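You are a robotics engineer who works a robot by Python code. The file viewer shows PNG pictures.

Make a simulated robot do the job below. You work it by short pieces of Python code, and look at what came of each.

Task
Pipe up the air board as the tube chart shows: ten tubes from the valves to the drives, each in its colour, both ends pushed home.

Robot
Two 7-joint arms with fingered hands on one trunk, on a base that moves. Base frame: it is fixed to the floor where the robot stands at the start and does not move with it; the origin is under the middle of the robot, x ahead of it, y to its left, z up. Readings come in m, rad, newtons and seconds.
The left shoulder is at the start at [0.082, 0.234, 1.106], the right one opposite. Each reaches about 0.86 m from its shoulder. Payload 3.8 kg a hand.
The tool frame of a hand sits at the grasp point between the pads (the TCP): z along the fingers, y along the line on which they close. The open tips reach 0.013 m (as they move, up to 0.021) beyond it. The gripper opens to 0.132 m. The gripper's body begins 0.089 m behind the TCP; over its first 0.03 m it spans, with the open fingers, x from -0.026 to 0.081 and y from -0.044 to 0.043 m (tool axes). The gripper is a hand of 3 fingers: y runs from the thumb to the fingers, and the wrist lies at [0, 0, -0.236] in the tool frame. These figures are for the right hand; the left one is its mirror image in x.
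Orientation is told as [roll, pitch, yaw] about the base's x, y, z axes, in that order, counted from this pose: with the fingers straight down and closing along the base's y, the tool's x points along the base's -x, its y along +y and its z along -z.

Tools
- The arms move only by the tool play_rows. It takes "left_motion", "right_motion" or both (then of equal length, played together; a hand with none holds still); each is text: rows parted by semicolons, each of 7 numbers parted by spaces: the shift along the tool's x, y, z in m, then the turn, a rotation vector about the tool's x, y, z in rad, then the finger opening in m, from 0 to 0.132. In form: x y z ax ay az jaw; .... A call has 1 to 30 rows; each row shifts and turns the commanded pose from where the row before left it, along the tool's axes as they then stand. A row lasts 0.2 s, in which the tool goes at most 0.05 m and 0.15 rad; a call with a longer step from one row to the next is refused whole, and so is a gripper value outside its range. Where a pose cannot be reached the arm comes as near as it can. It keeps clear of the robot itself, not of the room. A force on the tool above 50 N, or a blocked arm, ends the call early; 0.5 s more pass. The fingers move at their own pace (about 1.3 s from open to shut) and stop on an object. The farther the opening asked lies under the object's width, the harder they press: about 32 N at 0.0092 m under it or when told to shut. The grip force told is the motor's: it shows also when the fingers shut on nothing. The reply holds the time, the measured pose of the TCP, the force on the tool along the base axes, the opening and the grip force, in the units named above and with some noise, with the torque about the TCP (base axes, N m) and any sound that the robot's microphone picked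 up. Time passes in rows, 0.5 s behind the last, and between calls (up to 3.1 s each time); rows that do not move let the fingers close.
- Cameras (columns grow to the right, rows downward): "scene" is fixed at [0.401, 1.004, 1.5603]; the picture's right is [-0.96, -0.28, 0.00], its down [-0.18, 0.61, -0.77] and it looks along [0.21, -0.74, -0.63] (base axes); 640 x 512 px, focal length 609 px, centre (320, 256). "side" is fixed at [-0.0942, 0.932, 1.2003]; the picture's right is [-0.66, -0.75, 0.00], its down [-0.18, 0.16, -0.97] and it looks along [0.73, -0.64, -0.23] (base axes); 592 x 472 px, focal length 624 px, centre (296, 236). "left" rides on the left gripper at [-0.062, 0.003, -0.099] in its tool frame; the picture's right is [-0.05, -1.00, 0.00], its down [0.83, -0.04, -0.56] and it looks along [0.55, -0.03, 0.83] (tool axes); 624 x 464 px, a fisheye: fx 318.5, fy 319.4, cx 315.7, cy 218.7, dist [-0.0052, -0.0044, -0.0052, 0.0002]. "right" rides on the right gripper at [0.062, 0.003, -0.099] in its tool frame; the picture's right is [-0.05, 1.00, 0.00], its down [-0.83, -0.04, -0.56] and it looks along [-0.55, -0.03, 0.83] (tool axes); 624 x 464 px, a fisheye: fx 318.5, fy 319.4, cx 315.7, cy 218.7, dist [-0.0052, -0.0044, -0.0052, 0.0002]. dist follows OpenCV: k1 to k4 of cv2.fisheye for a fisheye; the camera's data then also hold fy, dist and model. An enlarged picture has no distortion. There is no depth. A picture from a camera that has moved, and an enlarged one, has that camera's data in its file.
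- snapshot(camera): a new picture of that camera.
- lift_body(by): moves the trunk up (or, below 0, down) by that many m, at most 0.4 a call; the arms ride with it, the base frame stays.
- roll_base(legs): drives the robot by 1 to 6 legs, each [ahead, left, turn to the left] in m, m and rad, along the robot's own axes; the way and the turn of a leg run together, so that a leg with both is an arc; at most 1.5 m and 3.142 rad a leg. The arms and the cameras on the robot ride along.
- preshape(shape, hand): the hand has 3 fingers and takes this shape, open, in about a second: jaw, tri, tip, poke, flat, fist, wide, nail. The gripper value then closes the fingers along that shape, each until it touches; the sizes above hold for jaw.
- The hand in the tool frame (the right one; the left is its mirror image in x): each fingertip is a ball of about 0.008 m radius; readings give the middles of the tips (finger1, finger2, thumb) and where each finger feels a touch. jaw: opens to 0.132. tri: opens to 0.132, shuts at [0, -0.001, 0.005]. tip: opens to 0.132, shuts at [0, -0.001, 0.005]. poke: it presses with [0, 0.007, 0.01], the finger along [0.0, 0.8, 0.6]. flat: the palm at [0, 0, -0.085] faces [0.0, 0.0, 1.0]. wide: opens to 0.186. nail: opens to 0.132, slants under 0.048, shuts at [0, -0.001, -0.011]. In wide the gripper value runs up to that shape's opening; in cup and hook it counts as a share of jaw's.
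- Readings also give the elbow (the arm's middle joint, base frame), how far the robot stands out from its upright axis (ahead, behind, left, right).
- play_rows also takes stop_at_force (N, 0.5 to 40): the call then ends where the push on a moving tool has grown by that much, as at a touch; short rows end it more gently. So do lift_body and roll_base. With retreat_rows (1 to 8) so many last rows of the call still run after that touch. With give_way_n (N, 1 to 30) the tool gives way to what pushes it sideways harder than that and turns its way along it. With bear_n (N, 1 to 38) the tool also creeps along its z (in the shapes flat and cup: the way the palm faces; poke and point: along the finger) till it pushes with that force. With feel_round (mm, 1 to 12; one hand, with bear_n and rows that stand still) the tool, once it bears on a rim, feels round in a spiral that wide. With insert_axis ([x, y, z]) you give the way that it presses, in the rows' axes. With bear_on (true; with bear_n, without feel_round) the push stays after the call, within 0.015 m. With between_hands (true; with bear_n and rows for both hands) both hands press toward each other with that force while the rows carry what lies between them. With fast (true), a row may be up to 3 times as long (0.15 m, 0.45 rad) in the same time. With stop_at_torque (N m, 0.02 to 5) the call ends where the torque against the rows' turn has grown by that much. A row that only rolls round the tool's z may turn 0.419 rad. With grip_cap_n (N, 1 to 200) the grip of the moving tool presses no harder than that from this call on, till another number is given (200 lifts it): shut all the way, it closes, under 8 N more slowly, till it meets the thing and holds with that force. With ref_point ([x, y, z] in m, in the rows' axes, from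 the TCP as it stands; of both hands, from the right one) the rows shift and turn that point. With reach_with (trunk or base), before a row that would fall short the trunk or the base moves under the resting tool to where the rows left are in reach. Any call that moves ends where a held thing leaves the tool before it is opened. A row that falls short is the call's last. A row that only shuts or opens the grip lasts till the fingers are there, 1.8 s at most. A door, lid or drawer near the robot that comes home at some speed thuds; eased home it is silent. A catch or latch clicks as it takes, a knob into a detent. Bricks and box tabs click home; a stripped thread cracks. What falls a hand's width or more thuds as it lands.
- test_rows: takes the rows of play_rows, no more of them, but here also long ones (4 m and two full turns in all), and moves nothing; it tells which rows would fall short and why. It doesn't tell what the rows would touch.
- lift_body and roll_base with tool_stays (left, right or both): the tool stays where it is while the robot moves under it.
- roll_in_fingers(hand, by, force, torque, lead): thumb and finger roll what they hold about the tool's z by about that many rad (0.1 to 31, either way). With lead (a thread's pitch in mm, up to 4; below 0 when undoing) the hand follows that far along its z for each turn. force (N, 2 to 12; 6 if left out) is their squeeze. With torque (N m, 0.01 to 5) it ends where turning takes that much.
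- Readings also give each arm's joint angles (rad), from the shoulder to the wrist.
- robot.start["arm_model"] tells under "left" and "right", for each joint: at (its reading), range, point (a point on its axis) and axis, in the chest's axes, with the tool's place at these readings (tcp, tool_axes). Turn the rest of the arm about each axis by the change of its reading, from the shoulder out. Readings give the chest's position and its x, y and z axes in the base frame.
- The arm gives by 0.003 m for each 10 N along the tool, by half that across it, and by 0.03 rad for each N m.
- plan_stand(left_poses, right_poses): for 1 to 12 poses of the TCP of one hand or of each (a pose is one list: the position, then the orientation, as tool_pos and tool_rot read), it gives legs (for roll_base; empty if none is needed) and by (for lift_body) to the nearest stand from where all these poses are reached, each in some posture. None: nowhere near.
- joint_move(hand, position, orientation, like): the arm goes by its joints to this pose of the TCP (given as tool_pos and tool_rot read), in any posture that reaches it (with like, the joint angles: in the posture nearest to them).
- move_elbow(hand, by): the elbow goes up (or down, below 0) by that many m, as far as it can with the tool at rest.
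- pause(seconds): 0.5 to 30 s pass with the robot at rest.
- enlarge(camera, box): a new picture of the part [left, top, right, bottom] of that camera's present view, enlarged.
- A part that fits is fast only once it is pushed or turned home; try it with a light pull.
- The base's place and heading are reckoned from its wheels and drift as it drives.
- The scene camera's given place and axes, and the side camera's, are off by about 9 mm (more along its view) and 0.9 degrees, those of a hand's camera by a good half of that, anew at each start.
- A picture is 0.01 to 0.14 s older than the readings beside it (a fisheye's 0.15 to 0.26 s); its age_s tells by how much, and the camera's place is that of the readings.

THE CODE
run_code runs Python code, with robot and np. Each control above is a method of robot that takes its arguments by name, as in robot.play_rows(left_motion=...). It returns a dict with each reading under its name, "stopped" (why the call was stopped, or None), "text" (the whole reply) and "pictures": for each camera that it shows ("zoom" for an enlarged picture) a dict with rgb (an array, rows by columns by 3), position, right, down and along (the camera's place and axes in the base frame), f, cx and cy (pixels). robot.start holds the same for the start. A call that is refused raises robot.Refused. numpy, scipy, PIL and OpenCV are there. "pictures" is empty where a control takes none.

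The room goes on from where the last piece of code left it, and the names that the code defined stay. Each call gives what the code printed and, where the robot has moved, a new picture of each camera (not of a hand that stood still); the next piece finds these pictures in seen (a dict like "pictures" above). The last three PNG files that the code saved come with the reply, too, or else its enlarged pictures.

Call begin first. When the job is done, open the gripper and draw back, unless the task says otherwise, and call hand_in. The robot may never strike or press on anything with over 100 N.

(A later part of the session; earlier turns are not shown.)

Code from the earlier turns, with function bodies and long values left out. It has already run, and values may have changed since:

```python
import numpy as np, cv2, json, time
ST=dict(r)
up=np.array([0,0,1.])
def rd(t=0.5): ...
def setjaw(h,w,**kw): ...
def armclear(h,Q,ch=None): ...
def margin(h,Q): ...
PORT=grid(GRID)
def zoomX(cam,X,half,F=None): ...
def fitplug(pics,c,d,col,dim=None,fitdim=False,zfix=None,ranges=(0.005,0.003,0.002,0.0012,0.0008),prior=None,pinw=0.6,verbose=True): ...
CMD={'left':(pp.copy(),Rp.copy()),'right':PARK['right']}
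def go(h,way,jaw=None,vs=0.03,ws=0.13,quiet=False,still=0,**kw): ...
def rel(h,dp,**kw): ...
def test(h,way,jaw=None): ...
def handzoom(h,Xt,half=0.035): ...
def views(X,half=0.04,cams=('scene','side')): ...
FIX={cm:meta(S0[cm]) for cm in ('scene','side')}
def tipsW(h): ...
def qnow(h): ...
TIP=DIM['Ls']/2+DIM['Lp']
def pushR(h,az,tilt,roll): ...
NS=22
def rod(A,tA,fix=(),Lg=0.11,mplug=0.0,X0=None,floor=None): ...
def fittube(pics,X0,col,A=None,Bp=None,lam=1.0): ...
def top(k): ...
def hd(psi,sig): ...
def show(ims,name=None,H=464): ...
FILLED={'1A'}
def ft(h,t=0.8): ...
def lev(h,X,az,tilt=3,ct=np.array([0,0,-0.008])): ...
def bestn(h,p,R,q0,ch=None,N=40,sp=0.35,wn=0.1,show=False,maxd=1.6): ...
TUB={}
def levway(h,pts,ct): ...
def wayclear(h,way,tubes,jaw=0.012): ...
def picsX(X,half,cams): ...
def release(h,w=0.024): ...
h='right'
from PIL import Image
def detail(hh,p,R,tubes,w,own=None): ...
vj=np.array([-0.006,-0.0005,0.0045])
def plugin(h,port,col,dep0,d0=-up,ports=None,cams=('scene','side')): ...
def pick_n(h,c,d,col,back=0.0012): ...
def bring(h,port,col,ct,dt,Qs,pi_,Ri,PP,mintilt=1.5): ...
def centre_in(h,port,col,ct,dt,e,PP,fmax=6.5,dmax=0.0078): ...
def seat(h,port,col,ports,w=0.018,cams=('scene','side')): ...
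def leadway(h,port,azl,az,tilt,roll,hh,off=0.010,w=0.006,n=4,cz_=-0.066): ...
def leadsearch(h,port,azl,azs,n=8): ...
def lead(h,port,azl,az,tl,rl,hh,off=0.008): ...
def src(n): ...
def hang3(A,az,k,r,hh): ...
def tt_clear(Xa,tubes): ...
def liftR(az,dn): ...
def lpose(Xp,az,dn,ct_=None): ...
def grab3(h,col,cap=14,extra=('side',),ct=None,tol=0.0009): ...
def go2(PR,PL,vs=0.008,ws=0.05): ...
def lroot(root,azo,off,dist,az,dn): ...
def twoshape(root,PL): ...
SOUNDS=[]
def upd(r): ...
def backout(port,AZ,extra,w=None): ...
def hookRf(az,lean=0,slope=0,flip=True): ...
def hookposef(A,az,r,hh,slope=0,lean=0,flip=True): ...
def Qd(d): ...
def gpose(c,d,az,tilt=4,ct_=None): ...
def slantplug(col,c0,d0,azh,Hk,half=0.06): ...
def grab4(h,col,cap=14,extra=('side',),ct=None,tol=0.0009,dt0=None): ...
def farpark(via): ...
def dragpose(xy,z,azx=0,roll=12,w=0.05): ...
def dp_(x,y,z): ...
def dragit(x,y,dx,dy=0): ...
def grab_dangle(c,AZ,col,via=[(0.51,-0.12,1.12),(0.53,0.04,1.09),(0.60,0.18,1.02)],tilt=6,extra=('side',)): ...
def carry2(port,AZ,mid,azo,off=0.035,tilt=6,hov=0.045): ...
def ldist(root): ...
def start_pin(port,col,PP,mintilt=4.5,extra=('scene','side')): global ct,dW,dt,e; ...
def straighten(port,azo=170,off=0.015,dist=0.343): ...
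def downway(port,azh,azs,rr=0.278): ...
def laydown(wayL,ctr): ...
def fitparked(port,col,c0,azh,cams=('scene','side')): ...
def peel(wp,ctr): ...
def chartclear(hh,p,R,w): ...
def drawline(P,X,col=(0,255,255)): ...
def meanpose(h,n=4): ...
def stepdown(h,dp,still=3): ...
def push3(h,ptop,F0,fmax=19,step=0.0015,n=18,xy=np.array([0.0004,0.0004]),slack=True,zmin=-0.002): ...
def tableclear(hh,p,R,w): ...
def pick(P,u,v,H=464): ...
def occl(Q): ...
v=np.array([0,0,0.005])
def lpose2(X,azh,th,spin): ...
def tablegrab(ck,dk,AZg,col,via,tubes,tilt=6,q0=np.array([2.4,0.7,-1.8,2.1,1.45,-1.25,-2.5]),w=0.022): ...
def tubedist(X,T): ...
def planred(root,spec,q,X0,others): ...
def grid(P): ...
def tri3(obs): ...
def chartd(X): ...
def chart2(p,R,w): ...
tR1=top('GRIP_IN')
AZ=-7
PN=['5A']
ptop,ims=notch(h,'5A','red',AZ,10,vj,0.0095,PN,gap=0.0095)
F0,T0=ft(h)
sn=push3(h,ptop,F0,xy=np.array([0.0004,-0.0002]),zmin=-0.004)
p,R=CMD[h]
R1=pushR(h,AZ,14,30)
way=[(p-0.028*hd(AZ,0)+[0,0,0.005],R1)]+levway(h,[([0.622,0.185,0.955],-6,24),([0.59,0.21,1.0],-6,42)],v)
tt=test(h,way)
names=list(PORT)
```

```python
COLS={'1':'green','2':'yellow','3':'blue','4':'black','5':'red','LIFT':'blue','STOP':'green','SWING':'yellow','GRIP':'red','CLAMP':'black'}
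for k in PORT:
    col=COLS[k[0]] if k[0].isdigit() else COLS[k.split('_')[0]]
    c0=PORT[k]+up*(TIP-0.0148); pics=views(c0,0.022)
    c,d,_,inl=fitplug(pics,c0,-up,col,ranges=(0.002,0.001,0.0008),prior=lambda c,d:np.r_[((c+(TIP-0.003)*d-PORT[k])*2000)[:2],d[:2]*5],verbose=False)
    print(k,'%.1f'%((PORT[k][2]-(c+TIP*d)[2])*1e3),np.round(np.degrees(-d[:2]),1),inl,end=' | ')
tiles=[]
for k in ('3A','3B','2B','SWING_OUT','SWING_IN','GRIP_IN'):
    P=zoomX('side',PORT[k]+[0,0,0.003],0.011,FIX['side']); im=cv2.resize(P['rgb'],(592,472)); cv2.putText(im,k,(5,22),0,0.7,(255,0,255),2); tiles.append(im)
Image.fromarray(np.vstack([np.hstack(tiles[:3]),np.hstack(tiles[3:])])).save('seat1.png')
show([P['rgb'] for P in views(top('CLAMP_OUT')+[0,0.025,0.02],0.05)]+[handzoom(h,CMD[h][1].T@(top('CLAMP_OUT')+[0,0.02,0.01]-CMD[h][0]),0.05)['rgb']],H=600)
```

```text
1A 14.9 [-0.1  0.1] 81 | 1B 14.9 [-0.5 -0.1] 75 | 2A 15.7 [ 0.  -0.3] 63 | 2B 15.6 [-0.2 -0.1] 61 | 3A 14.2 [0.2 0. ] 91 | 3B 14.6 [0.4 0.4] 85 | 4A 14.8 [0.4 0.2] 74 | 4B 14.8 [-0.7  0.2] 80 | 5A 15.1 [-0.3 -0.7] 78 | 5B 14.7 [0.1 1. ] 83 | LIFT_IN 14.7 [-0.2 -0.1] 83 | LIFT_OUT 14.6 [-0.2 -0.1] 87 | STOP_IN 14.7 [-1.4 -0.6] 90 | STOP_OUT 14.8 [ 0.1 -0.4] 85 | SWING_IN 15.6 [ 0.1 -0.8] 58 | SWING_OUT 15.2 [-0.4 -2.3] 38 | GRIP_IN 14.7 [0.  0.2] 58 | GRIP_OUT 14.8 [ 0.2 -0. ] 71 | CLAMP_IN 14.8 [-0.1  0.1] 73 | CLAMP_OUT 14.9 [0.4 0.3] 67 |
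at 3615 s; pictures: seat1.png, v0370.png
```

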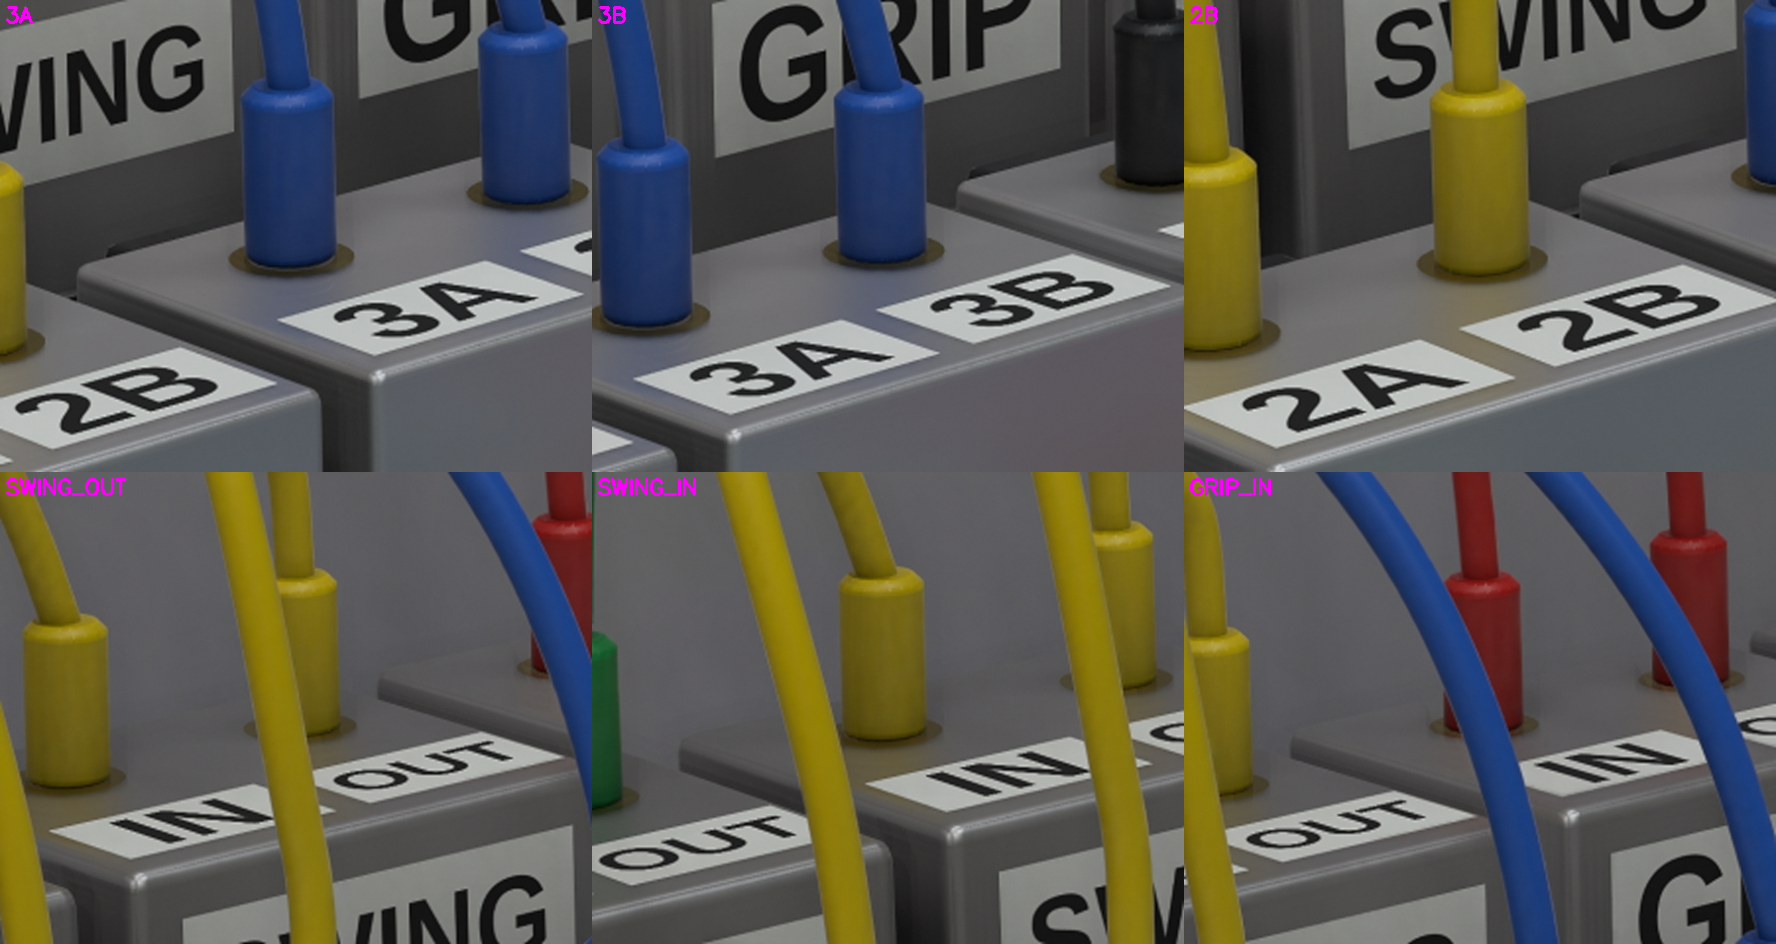

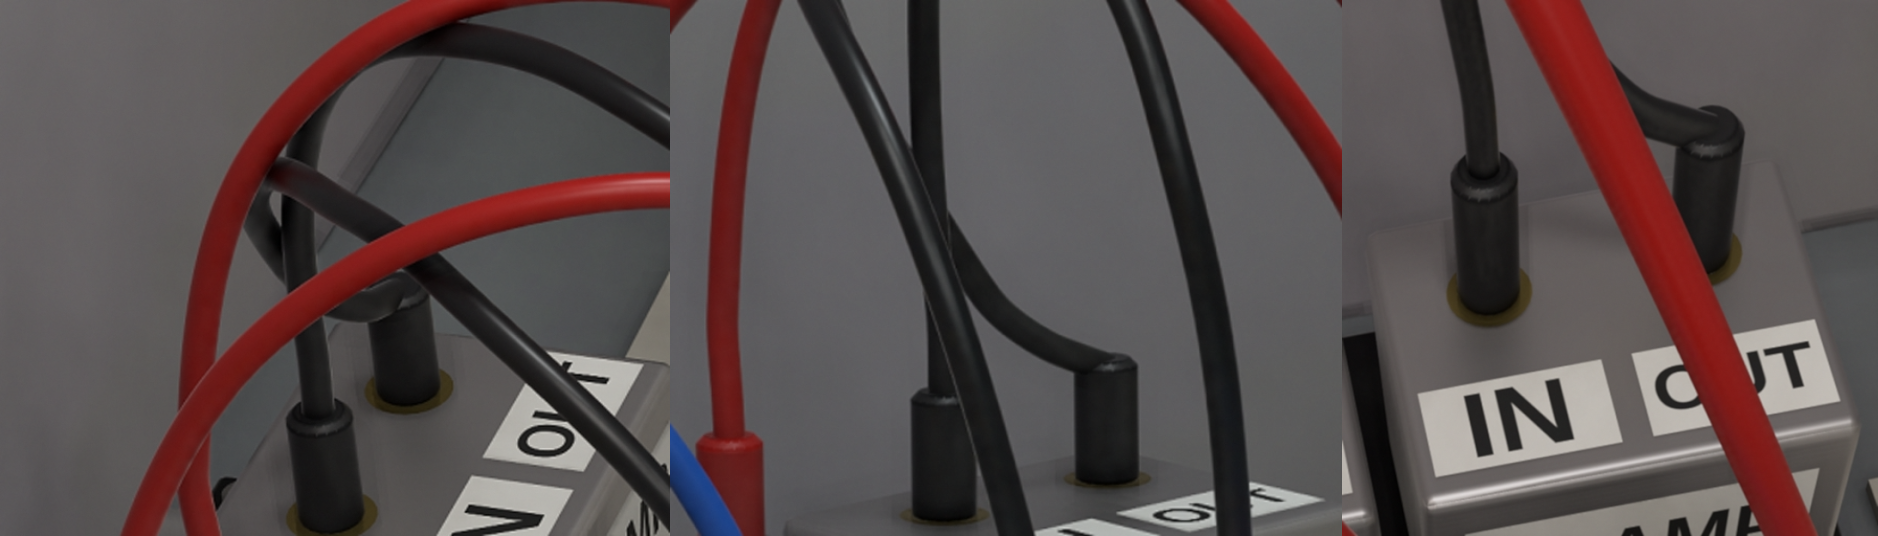

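```python
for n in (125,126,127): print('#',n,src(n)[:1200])
print(len(SOUNDS),SOUNDS)
pics=views(np.array([0.72,0.36,0.98]),0.16)
TUB['r_1']=fittube(views(np.array([0.73,0.23,0.98]),0.12),rod(tR1,up,[(NS,top('5A'),-up)])+np.sin(np.pi*np.linspace(0,1,NS+1))[:,None]**2*[0,0.03,-0.005],'red',A=tR1,Bp=top('5A'))
print({k:(np.round(T[0],3),np.round(T[-1],3)) for k,T in TUB.items()})
T_={k:TUB[k] for k in ('b_b','y_2','k_1')}
for az in (-20,-10,0,10,20):
    Pi=lev(h,PORT['3A']+[0,0,0.0145],az,10,np.array([-0.002,0,0.005])); q=bestn(h,*Pi,np.array([2.4,0.4,-2.1,1.8,0.5,-1.5,-2.2]),sp=0.5,maxd=2.2,wn=0.02,N=80)
    R=pushR(h,az,10,30); Pp=(top('3A')+[0,0,0.006]-R@vj,R); q2=bestn(h,*Pp,q,sp=0.3) if q is not None else None
    print(az,'grip',detail(h,*Pi,T_,0.018),None if q is None else (np.round(q,2),round(float(margin(h,q)),2),np.round(armclear(h,q)[0],3)),'\n    push',detail(h,*Pp,T_,0.016),None if q2 is None else round(float(margin(h,q2)),2))
```

```text
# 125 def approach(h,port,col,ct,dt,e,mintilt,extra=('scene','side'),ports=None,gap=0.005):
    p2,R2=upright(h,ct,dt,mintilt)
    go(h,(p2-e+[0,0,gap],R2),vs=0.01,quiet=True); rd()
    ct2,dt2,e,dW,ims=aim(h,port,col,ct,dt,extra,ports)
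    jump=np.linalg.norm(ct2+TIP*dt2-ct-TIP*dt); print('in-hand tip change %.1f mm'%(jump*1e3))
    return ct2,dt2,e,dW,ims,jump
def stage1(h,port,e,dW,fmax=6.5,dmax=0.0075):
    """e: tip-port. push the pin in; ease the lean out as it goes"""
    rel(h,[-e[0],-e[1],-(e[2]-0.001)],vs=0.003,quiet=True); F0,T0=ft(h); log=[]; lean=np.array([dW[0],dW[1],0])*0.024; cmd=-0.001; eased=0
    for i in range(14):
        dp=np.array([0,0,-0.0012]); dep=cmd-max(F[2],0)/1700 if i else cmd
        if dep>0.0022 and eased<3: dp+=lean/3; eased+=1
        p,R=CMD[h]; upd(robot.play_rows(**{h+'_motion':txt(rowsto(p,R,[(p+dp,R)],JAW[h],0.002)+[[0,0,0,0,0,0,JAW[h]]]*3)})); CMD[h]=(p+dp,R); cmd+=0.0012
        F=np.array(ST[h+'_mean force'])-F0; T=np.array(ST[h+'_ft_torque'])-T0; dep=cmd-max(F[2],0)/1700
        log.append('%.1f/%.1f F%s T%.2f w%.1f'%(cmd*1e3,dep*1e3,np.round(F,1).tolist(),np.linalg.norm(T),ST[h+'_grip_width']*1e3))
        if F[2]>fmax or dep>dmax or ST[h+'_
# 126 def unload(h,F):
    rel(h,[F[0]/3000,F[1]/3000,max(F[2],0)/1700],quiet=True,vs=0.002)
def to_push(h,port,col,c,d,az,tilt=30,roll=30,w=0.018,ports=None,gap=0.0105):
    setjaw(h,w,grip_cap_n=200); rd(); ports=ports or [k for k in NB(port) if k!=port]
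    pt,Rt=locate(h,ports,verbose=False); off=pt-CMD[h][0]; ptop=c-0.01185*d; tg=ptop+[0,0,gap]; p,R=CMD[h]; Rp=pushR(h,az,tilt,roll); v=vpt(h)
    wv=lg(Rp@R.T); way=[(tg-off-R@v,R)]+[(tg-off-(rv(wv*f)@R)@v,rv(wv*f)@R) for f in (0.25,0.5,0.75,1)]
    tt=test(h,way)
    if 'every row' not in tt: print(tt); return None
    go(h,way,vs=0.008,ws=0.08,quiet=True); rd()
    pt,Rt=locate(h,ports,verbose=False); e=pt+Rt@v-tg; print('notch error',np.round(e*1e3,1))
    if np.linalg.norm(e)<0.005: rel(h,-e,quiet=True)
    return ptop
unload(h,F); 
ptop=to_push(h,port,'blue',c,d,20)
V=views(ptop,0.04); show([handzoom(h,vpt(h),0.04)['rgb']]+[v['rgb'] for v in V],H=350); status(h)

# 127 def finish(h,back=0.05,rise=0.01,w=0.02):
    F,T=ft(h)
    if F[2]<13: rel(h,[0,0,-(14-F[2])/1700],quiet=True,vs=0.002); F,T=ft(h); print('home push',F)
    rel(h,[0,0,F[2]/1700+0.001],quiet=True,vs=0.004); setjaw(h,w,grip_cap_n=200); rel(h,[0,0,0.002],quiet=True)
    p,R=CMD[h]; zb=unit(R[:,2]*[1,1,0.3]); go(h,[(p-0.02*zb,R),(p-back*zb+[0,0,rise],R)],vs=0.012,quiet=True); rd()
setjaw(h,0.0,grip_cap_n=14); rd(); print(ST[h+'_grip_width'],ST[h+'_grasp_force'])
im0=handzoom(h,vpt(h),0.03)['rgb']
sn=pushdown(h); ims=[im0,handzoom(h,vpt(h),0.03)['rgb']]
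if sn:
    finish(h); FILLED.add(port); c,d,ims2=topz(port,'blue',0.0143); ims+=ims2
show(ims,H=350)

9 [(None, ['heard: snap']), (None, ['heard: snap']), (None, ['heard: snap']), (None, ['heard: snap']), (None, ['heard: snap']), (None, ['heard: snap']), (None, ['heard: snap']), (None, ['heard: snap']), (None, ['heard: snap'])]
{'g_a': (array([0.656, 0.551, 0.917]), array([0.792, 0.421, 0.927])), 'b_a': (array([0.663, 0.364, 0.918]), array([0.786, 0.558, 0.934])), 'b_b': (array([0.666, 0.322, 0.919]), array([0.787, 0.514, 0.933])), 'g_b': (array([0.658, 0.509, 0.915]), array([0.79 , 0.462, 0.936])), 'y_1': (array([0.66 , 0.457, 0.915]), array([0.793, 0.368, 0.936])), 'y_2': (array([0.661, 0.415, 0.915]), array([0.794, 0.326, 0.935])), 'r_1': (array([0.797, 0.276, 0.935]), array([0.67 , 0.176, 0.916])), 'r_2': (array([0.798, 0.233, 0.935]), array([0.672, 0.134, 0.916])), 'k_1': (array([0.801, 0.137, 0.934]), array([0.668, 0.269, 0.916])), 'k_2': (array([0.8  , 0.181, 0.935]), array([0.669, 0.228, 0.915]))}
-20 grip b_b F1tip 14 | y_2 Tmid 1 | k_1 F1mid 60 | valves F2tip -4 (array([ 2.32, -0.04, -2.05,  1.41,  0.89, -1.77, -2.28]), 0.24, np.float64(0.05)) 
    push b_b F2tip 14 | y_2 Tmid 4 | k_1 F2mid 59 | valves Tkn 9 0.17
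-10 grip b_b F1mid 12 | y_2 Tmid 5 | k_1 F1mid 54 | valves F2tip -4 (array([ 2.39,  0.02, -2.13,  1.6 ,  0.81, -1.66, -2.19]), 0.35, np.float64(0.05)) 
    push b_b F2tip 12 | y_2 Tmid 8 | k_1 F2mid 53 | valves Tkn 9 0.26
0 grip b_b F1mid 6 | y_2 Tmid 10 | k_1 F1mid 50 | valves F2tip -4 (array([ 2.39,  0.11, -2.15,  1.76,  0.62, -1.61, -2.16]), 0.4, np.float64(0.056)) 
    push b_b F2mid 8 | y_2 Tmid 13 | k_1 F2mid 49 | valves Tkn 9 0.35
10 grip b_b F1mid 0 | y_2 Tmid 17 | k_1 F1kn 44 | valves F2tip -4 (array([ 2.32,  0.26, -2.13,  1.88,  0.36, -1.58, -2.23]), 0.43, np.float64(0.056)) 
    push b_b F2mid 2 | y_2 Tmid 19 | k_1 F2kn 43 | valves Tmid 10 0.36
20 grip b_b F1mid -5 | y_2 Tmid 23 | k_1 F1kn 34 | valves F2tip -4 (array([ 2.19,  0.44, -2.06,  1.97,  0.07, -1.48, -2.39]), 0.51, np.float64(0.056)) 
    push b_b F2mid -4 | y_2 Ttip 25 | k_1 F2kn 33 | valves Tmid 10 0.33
at 3615 s; pictures: 6101_zoom.png, 6102_zoom.png, 6103_zoom.png
```

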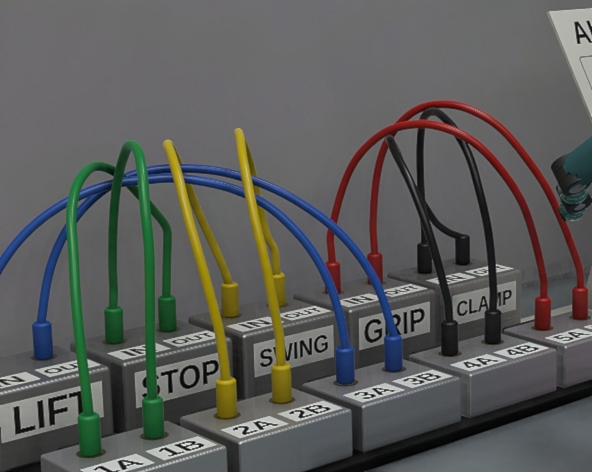

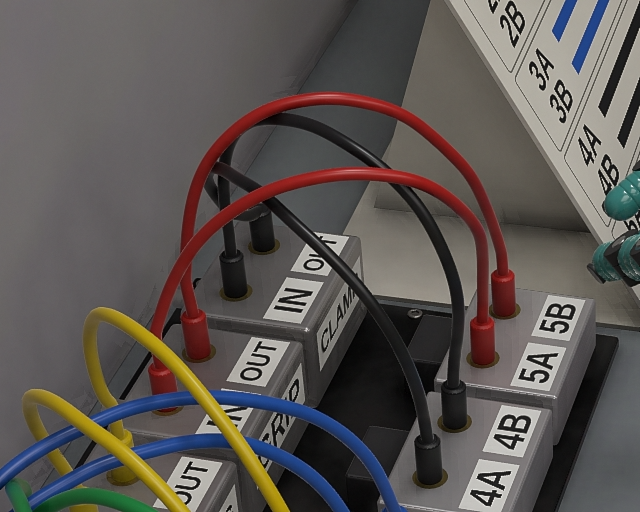

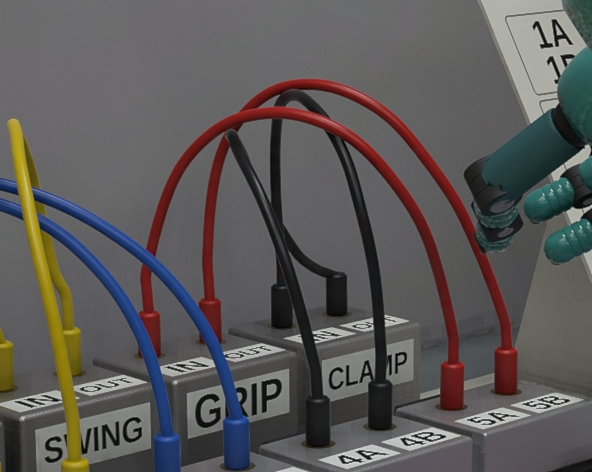

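```python
AZ=-4; Rp=pushR(h,AZ,10,30); ptop=top('3A')+[0,0,0.0005]; tg=ptop+[0,0,0.0085]
setjaw(h,0.016,grip_cap_n=200)
way=levway(h,[([0.59,0.30,0.985],-5,30)],v)+[(tg-0.045*hd(AZ,0)+[0,0,0.008]-pushR(h,AZ,14,30)@vj,pushR(h,AZ,14,30)),(tg-0.022*hd(AZ,0)-Rp@vj,Rp)]
wayF=[(tg-Rp@vj,Rp)]
wayclear(h,way+wayF,[TUB[k] for k in ('b_a','b_b','y_2','k_1','r_1')],jaw=0.016); tt=test(h,way+wayF); print(tt[:200])
if 'every row' in tt:
    for P in way: go(h,P,vs=0.015,ws=0.07,quiet=True); print(ft(h)[0],end=' ')
    rd(1.0); p,R=meanpose(h,3); print(qnow(h),np.round((p-CMD[h][0])*1e3,1))
    Xv=np.array([PORT['3A']+[0,0,z] for z in np.arange(0,0.09,0.01)])
    pics=picsX(top('3A')+[0,0,0.02],0.04,('scene','side','right')); print(np.round(tipsW(h)-PORT['3A'],4))
    show([drawline(P,np.vstack([Xv,tipsW(h)])) for P in pics],H=500)
```

```text
room 0.083 tubes [0.088 0.078 0.111 0.071 0.054]
room 0.027 tubes [0.034 0.044 0.042 0.063 0.083]
room 0.013 tubes [0.012 0.024 0.027 0.062 0.126]
room 0.012 tubes [-0.001  0.01   0.011  0.05   0.116]
every row is in reach
[0.09 0.2  0.23] [-0.07 -0.06  0.28] [-0.29 -0.1   0.04] [ 2.489  0.059 -2.121  1.761  0.792 -1.642 -2.665] [-0.1 -0.4 -0. ]
[[-0.0183 -0.0042  0.0556]
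 [-0.0232 -0.017   0.0352]
 [-0.0222  0.0177  0.0304]]
at 3626 s; pictures: scene, right, side, v0371.png
```

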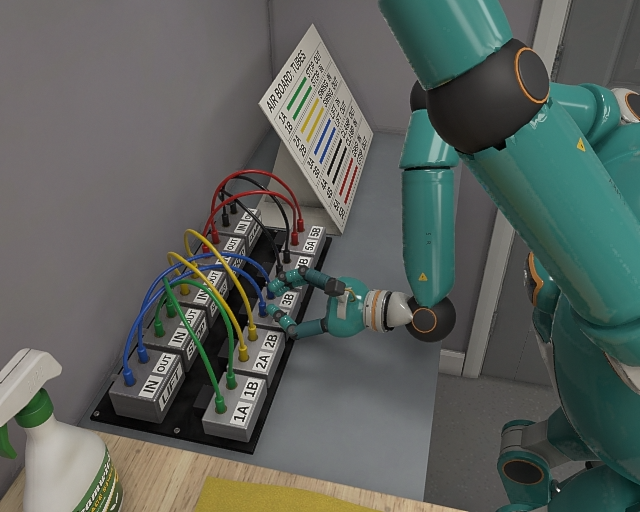

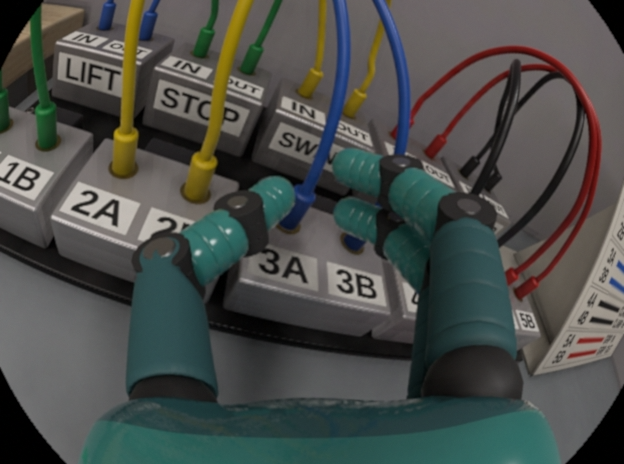

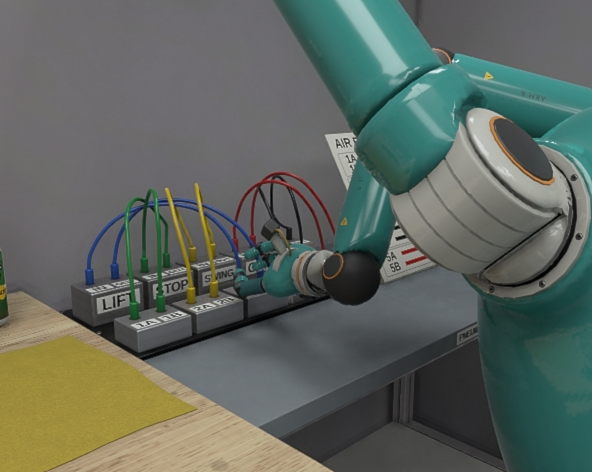

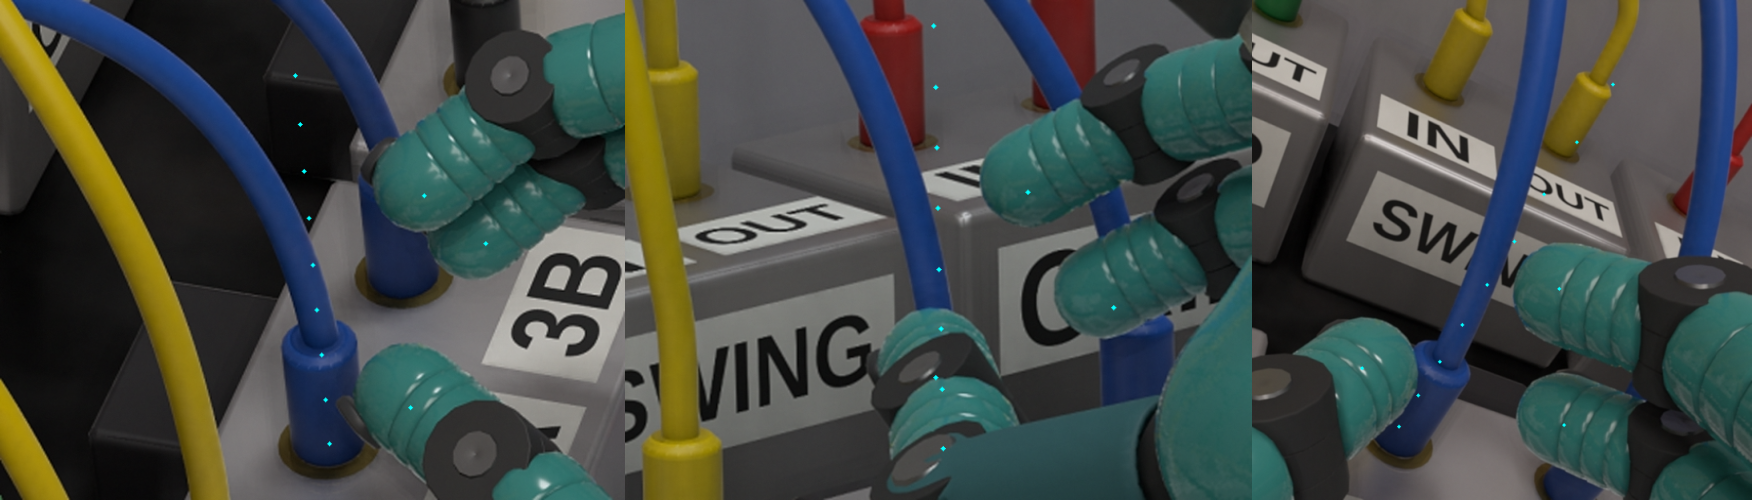

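```python
AZ=-1; Rp=pushR(h,AZ,20,30); tg=ptop+[0,0,0.0085]
way=[(tg-0.018*hd(AZ,0)+[0,-0.001,0]-Rp@vj,Rp),(tg+[0,-0.001,0]-Rp@vj,Rp)]
print(detail(h,*way[-1],{k:TUB[k] for k in ('b_b','y_2','k_1')},0.016)); tt=test(h,way); print(tt[:200])
if 'every row' in tt:
    go(h,way,vs=0.005,ws=0.05,quiet=True); print(ft(h)[0]); p,R=meanpose(h,4); print(np.round((p+R@vj-ptop)*1e3,1))
    pics=picsX(top('3A')+[0,0,0.02],0.04,('scene','side','right')); print(np.round(tipsW(h)-PORT['3A'],4))
    show([drawline(P,np.vstack([Xv,tipsW(h)])) for P in pics],H=500)
    c,d,pt_,pt,Rt,ims=plugin(h,'3A','blue',0.0142,ports=['3A']); print(pt_-ptop)
```

```text
b_b F2mid 6 | y_2 Tmid 15 | k_1 F2mid 46 | valves Tmid 17
every row is in reach
[ 0.08  0.07 -0.05]
[-0.1 -1.6 10.2]
[[ 0.008  -0.0068  0.0563]
 [ 0.0002 -0.0198  0.0369]
 [-0.0014  0.0149  0.0325]]
no rings
3A depth 13.8 lean [-1.8  0.4] inl 46
[-0.0011  0.0002  0.    ]
at 3630 s; pictures: scene, right, side, v0372.png
```

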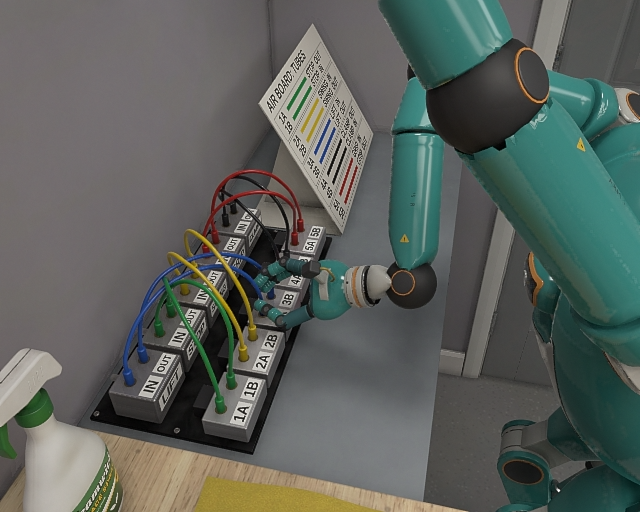

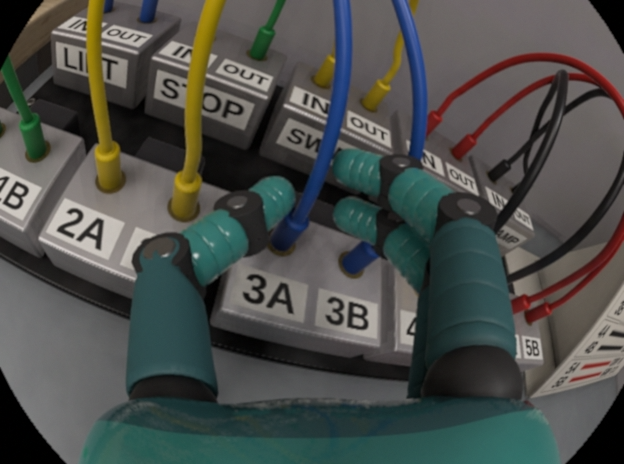

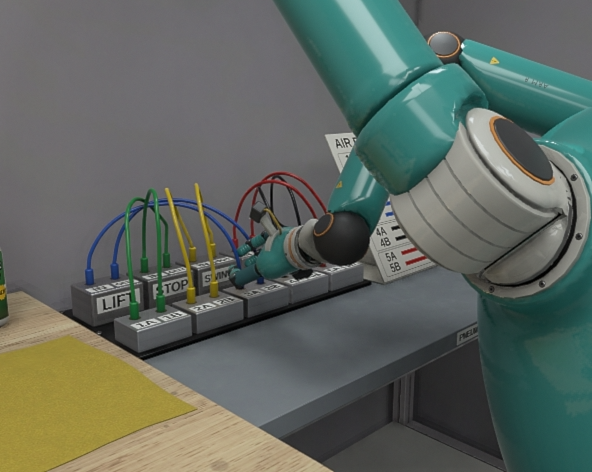

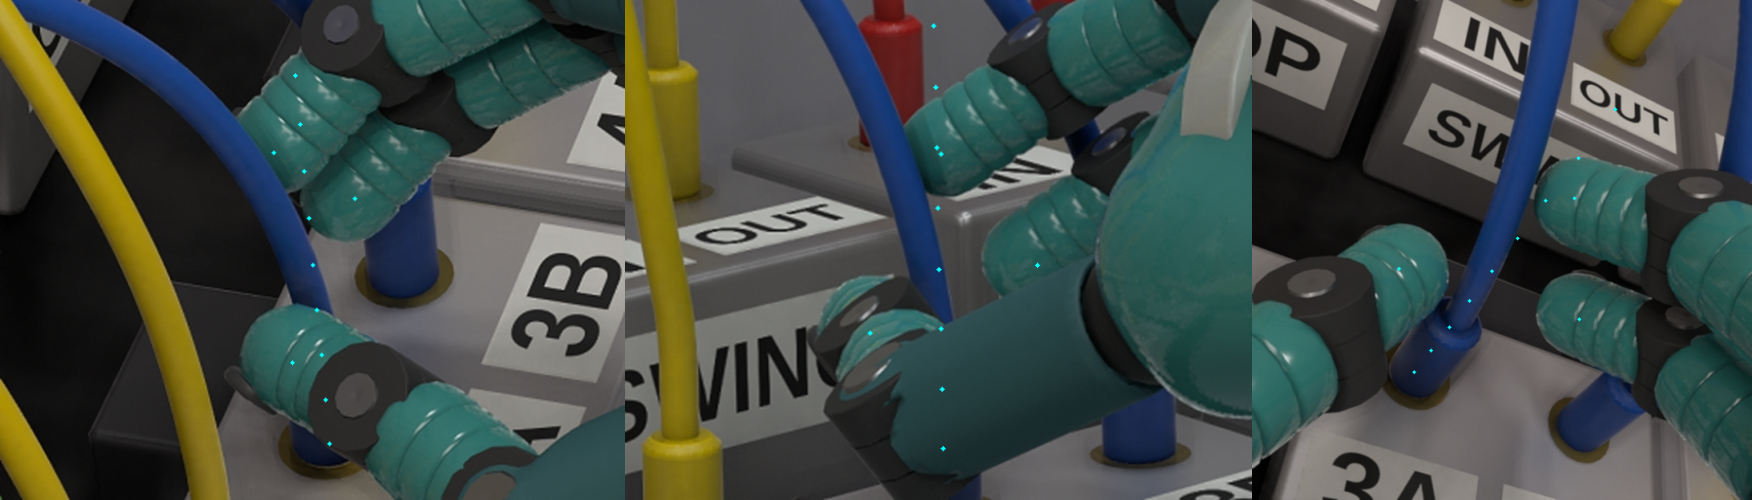

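```python
rel(h,[0.0002,0.0012,-0.0017],vs=0.002,quiet=True); F0,T0=ft(h)
setjaw(h,0.0,grip_cap_n=14); p,R=meanpose(h,3); print('notch-ptop',np.round((p+R@vj-ptop)*1e3,1),ST[h+'_grip_width'],ft(h)[0]); print(np.round(tipsW(h)-ptop,4))
show([handzoom(h,vj,0.03)['rgb']]+[P['rgb'] for P in views(top('3A')+[0,0,0.01],0.03)])
```

```text
notch-ptop [-0.4  1.1  7.3] 0.0 [-1.   -0.07  1.26]
[[ 0.0069  0.003   0.0257]
 [-0.0004 -0.0078  0.0046]
 [ 0.0004  0.0129  0.0066]]
at 3635 s; pictures: scene, right, side, v0373.png
```

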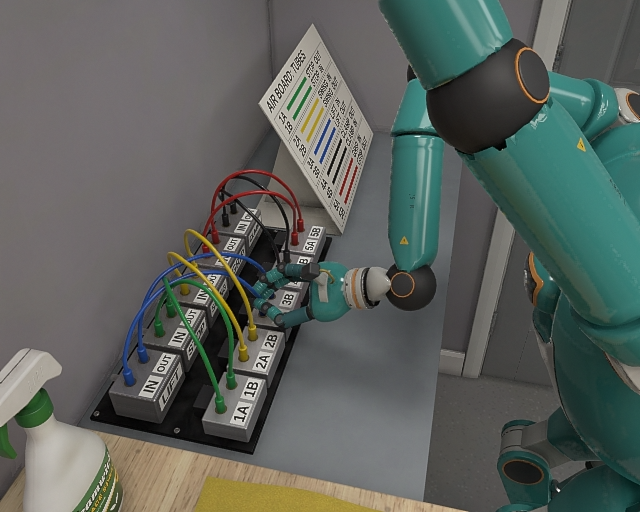

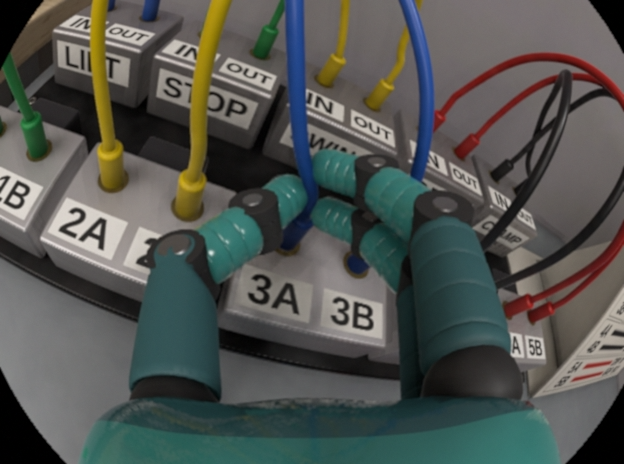

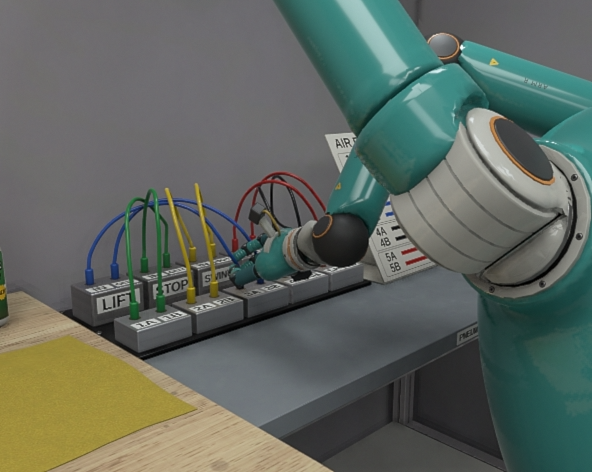

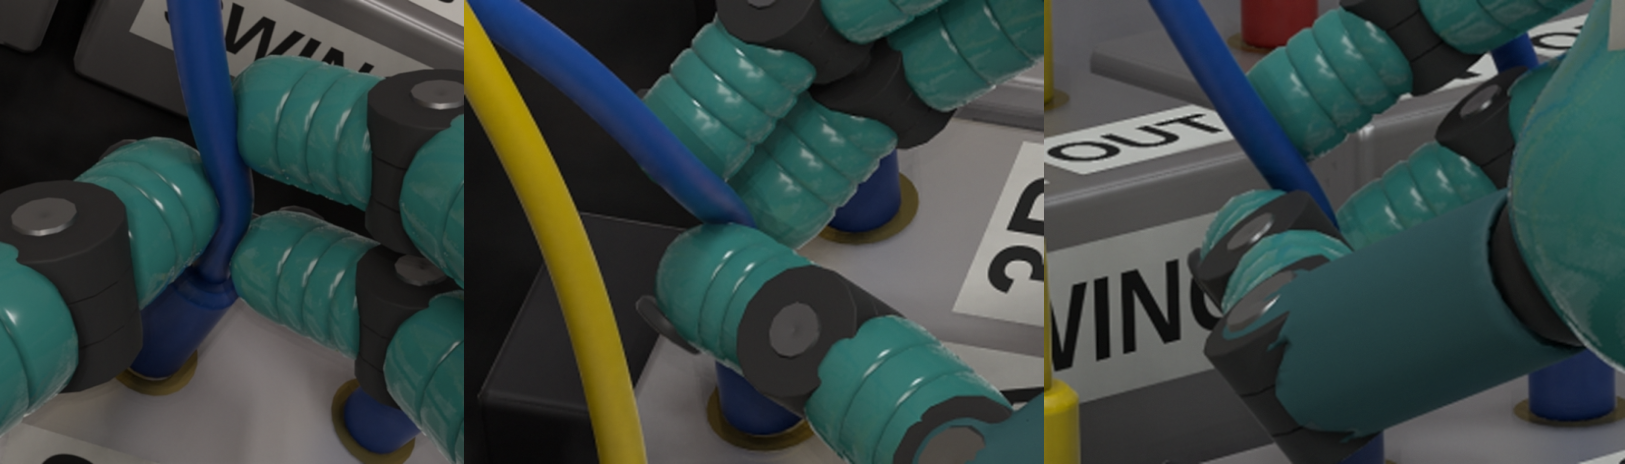

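```python
sn=push3(h,ptop,F0,fmax=13.5,xy=np.array([0.0002,0.0003]),zmin=0.0); print(sn,ft(h)[0])
imP=zoomX('scene',PORT['3A']+[0,0,0.003],0.011,FIX['scene'])['rgb']
F,T=ft(h); rel(h,[0,0,F[2]/1700+0.001],quiet=True,vs=0.004); setjaw(h,0.018,grip_cap_n=200); rel(h,[0,0,0.002],quiet=True); rd()
show([imP,zoomX('scene',PORT['3A']+[0,0,0.003],0.011,FIX['scene'])['rgb'],handzoom(h,vj,0.03)['rgb']])
```

```text
[ 0.6 -0.2  6.9] [-0.9  0.4  3.5] w0.0 L-0.0 
[-0.  -0.8  6.8] [-1.1  0.7  5. ] w0.0 L-0.1 
[ 0.3 -0.5  6.3] [-1.2  0.6  7.2] w0.0 L0.1 
[1.8 0.4 6.2] [-1.5  0.3  8.5] w0.0 L-0.1 
[1.9 0.6 5.8] [-1.5 -0.1 10.2] w0.0 L-0.0 
[-0.   0.6  4.8] [-1.   0.2 11.1] w0.0 L-0.2 
[-0.4  2.1  3.9] [-1.4 -0.8 13.6] w0.0 L-0.2 
lat [-0.7  0.5]
False [-1.83 -0.55 13.56]
at 3646 s; pictures: scene, right, side, v0374.png
```

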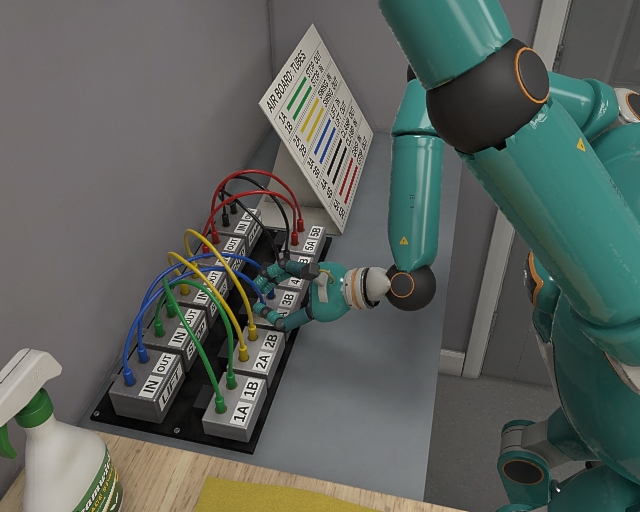

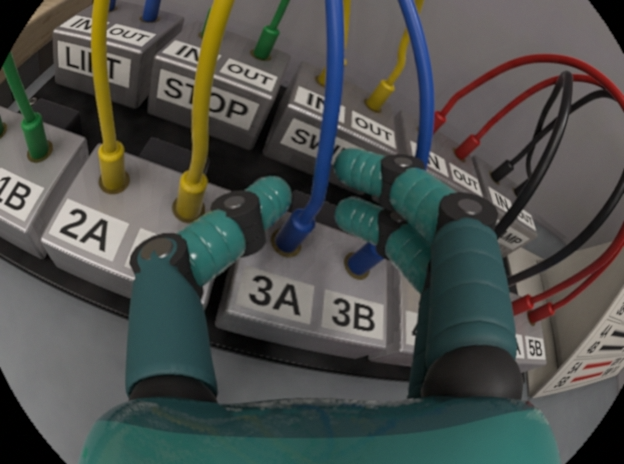

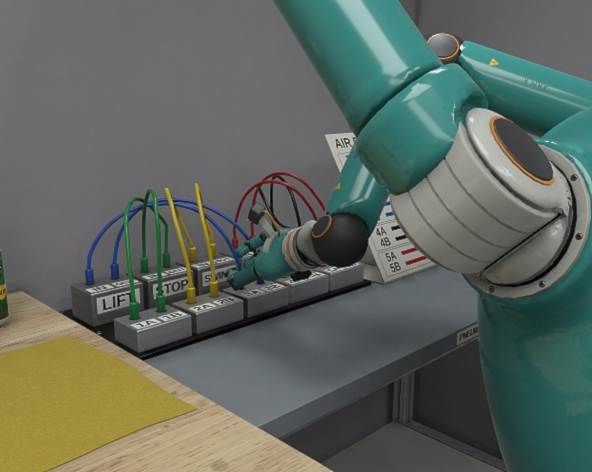

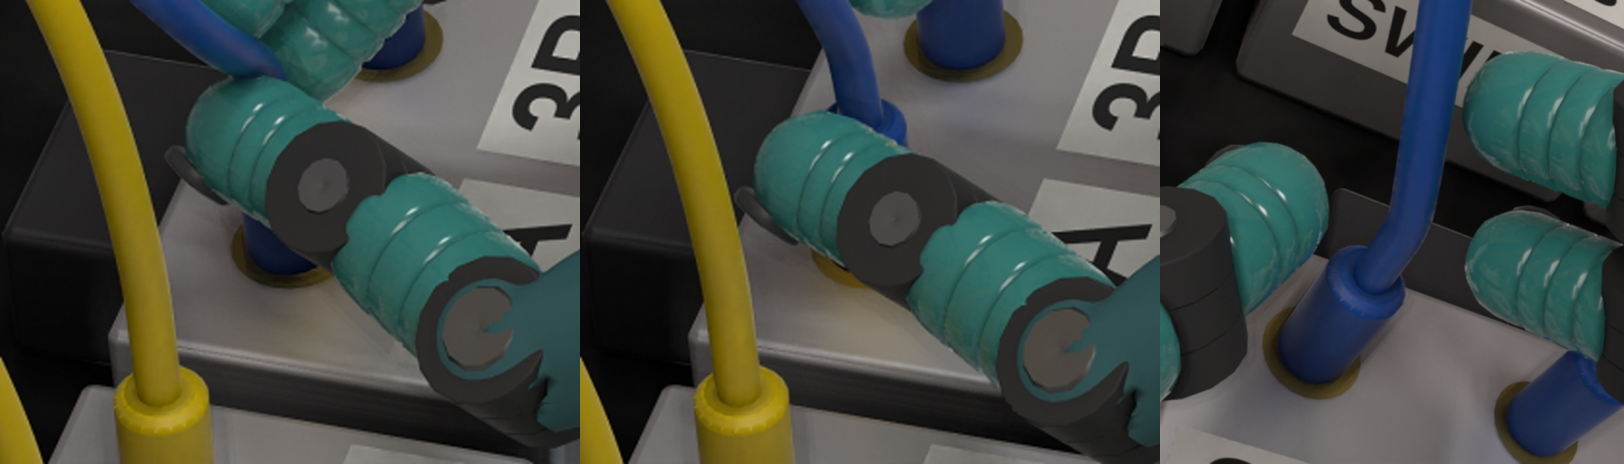

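```python
p,R=CMD[h]
way=[(p-0.03*hd(AZ,0)+[0,0,0.006],R)]+levway(h,[([0.60,0.35,0.96],-3,28),([0.575,0.27,1.0],-5,42),([0.56,0.12,1.02],-5,45)],v)
wayclear(h,way,[TUB[k] for k in ('b_b','y_2','k_1','r_1','r_2')],jaw=0.018); print([chart2(*P,0.018) for P in way]); tt=test(h,way); print(tt[:200])
if 'every row' not in tt: way=way[:3]; tt=test(h,way); print(tt[:200])
if 'every row' in tt:
    for P in way: go(h,P,vs=0.012,ws=0.07,quiet=True); print(ft(h)[0],end=' ')
    rd(1.0); print(qnow(h))
for k in ('3A','3B'):
    c0=PORT[k]+up*(TIP-0.0148); pics=views(c0,0.022)
    c,d,_,inl=fitplug(pics,c0,-up,'blue',ranges=(0.002,0.001,0.0008),prior=lambda c,d:np.r_[((c+(TIP-0.003)*d-PORT[k])*2000)[:2],d[:2]*5],verbose=False)
    print(k,'%.1f'%((PORT[k][2]-(c+TIP*d)[2])*1e3),np.round(np.degrees(-d[:2]),1),inl,end=' | ')
show([zoomX(cm,PORT['3A']+[0,-0.01,0.012],0.02,FIX[cm])['rgb'] for cm in ('side','scene')],H=600)
```

```text
room 0.015 tubes [0.007 0.013 0.047 0.109 0.154]
room 0.022 tubes [0.029 0.033 0.062 0.113 0.16 ]
room 0.055 tubes [0.059 0.069 0.07  0.076 0.115]
room 0.107 tubes [0.105 0.145 0.089 0.072 0.096]
['234.9', '233.0', '178.6', '110.6']
every row is in reach
[-0.18 -0.15  0.13] [ 0.37 -0.35 -0.1 ] [-0.29 -0.09  0.1 ] [ 0.01  0.03 -0.22] [ 2.847  1.211 -2.063  2.512  1.229 -1.239 -2.723]
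3A 14.6 [0.3 0.1] 84 | 3B 14.6 [0.4 0.4] 85 |
at 3659 s; pictures: scene, right, side, v0375.png
```

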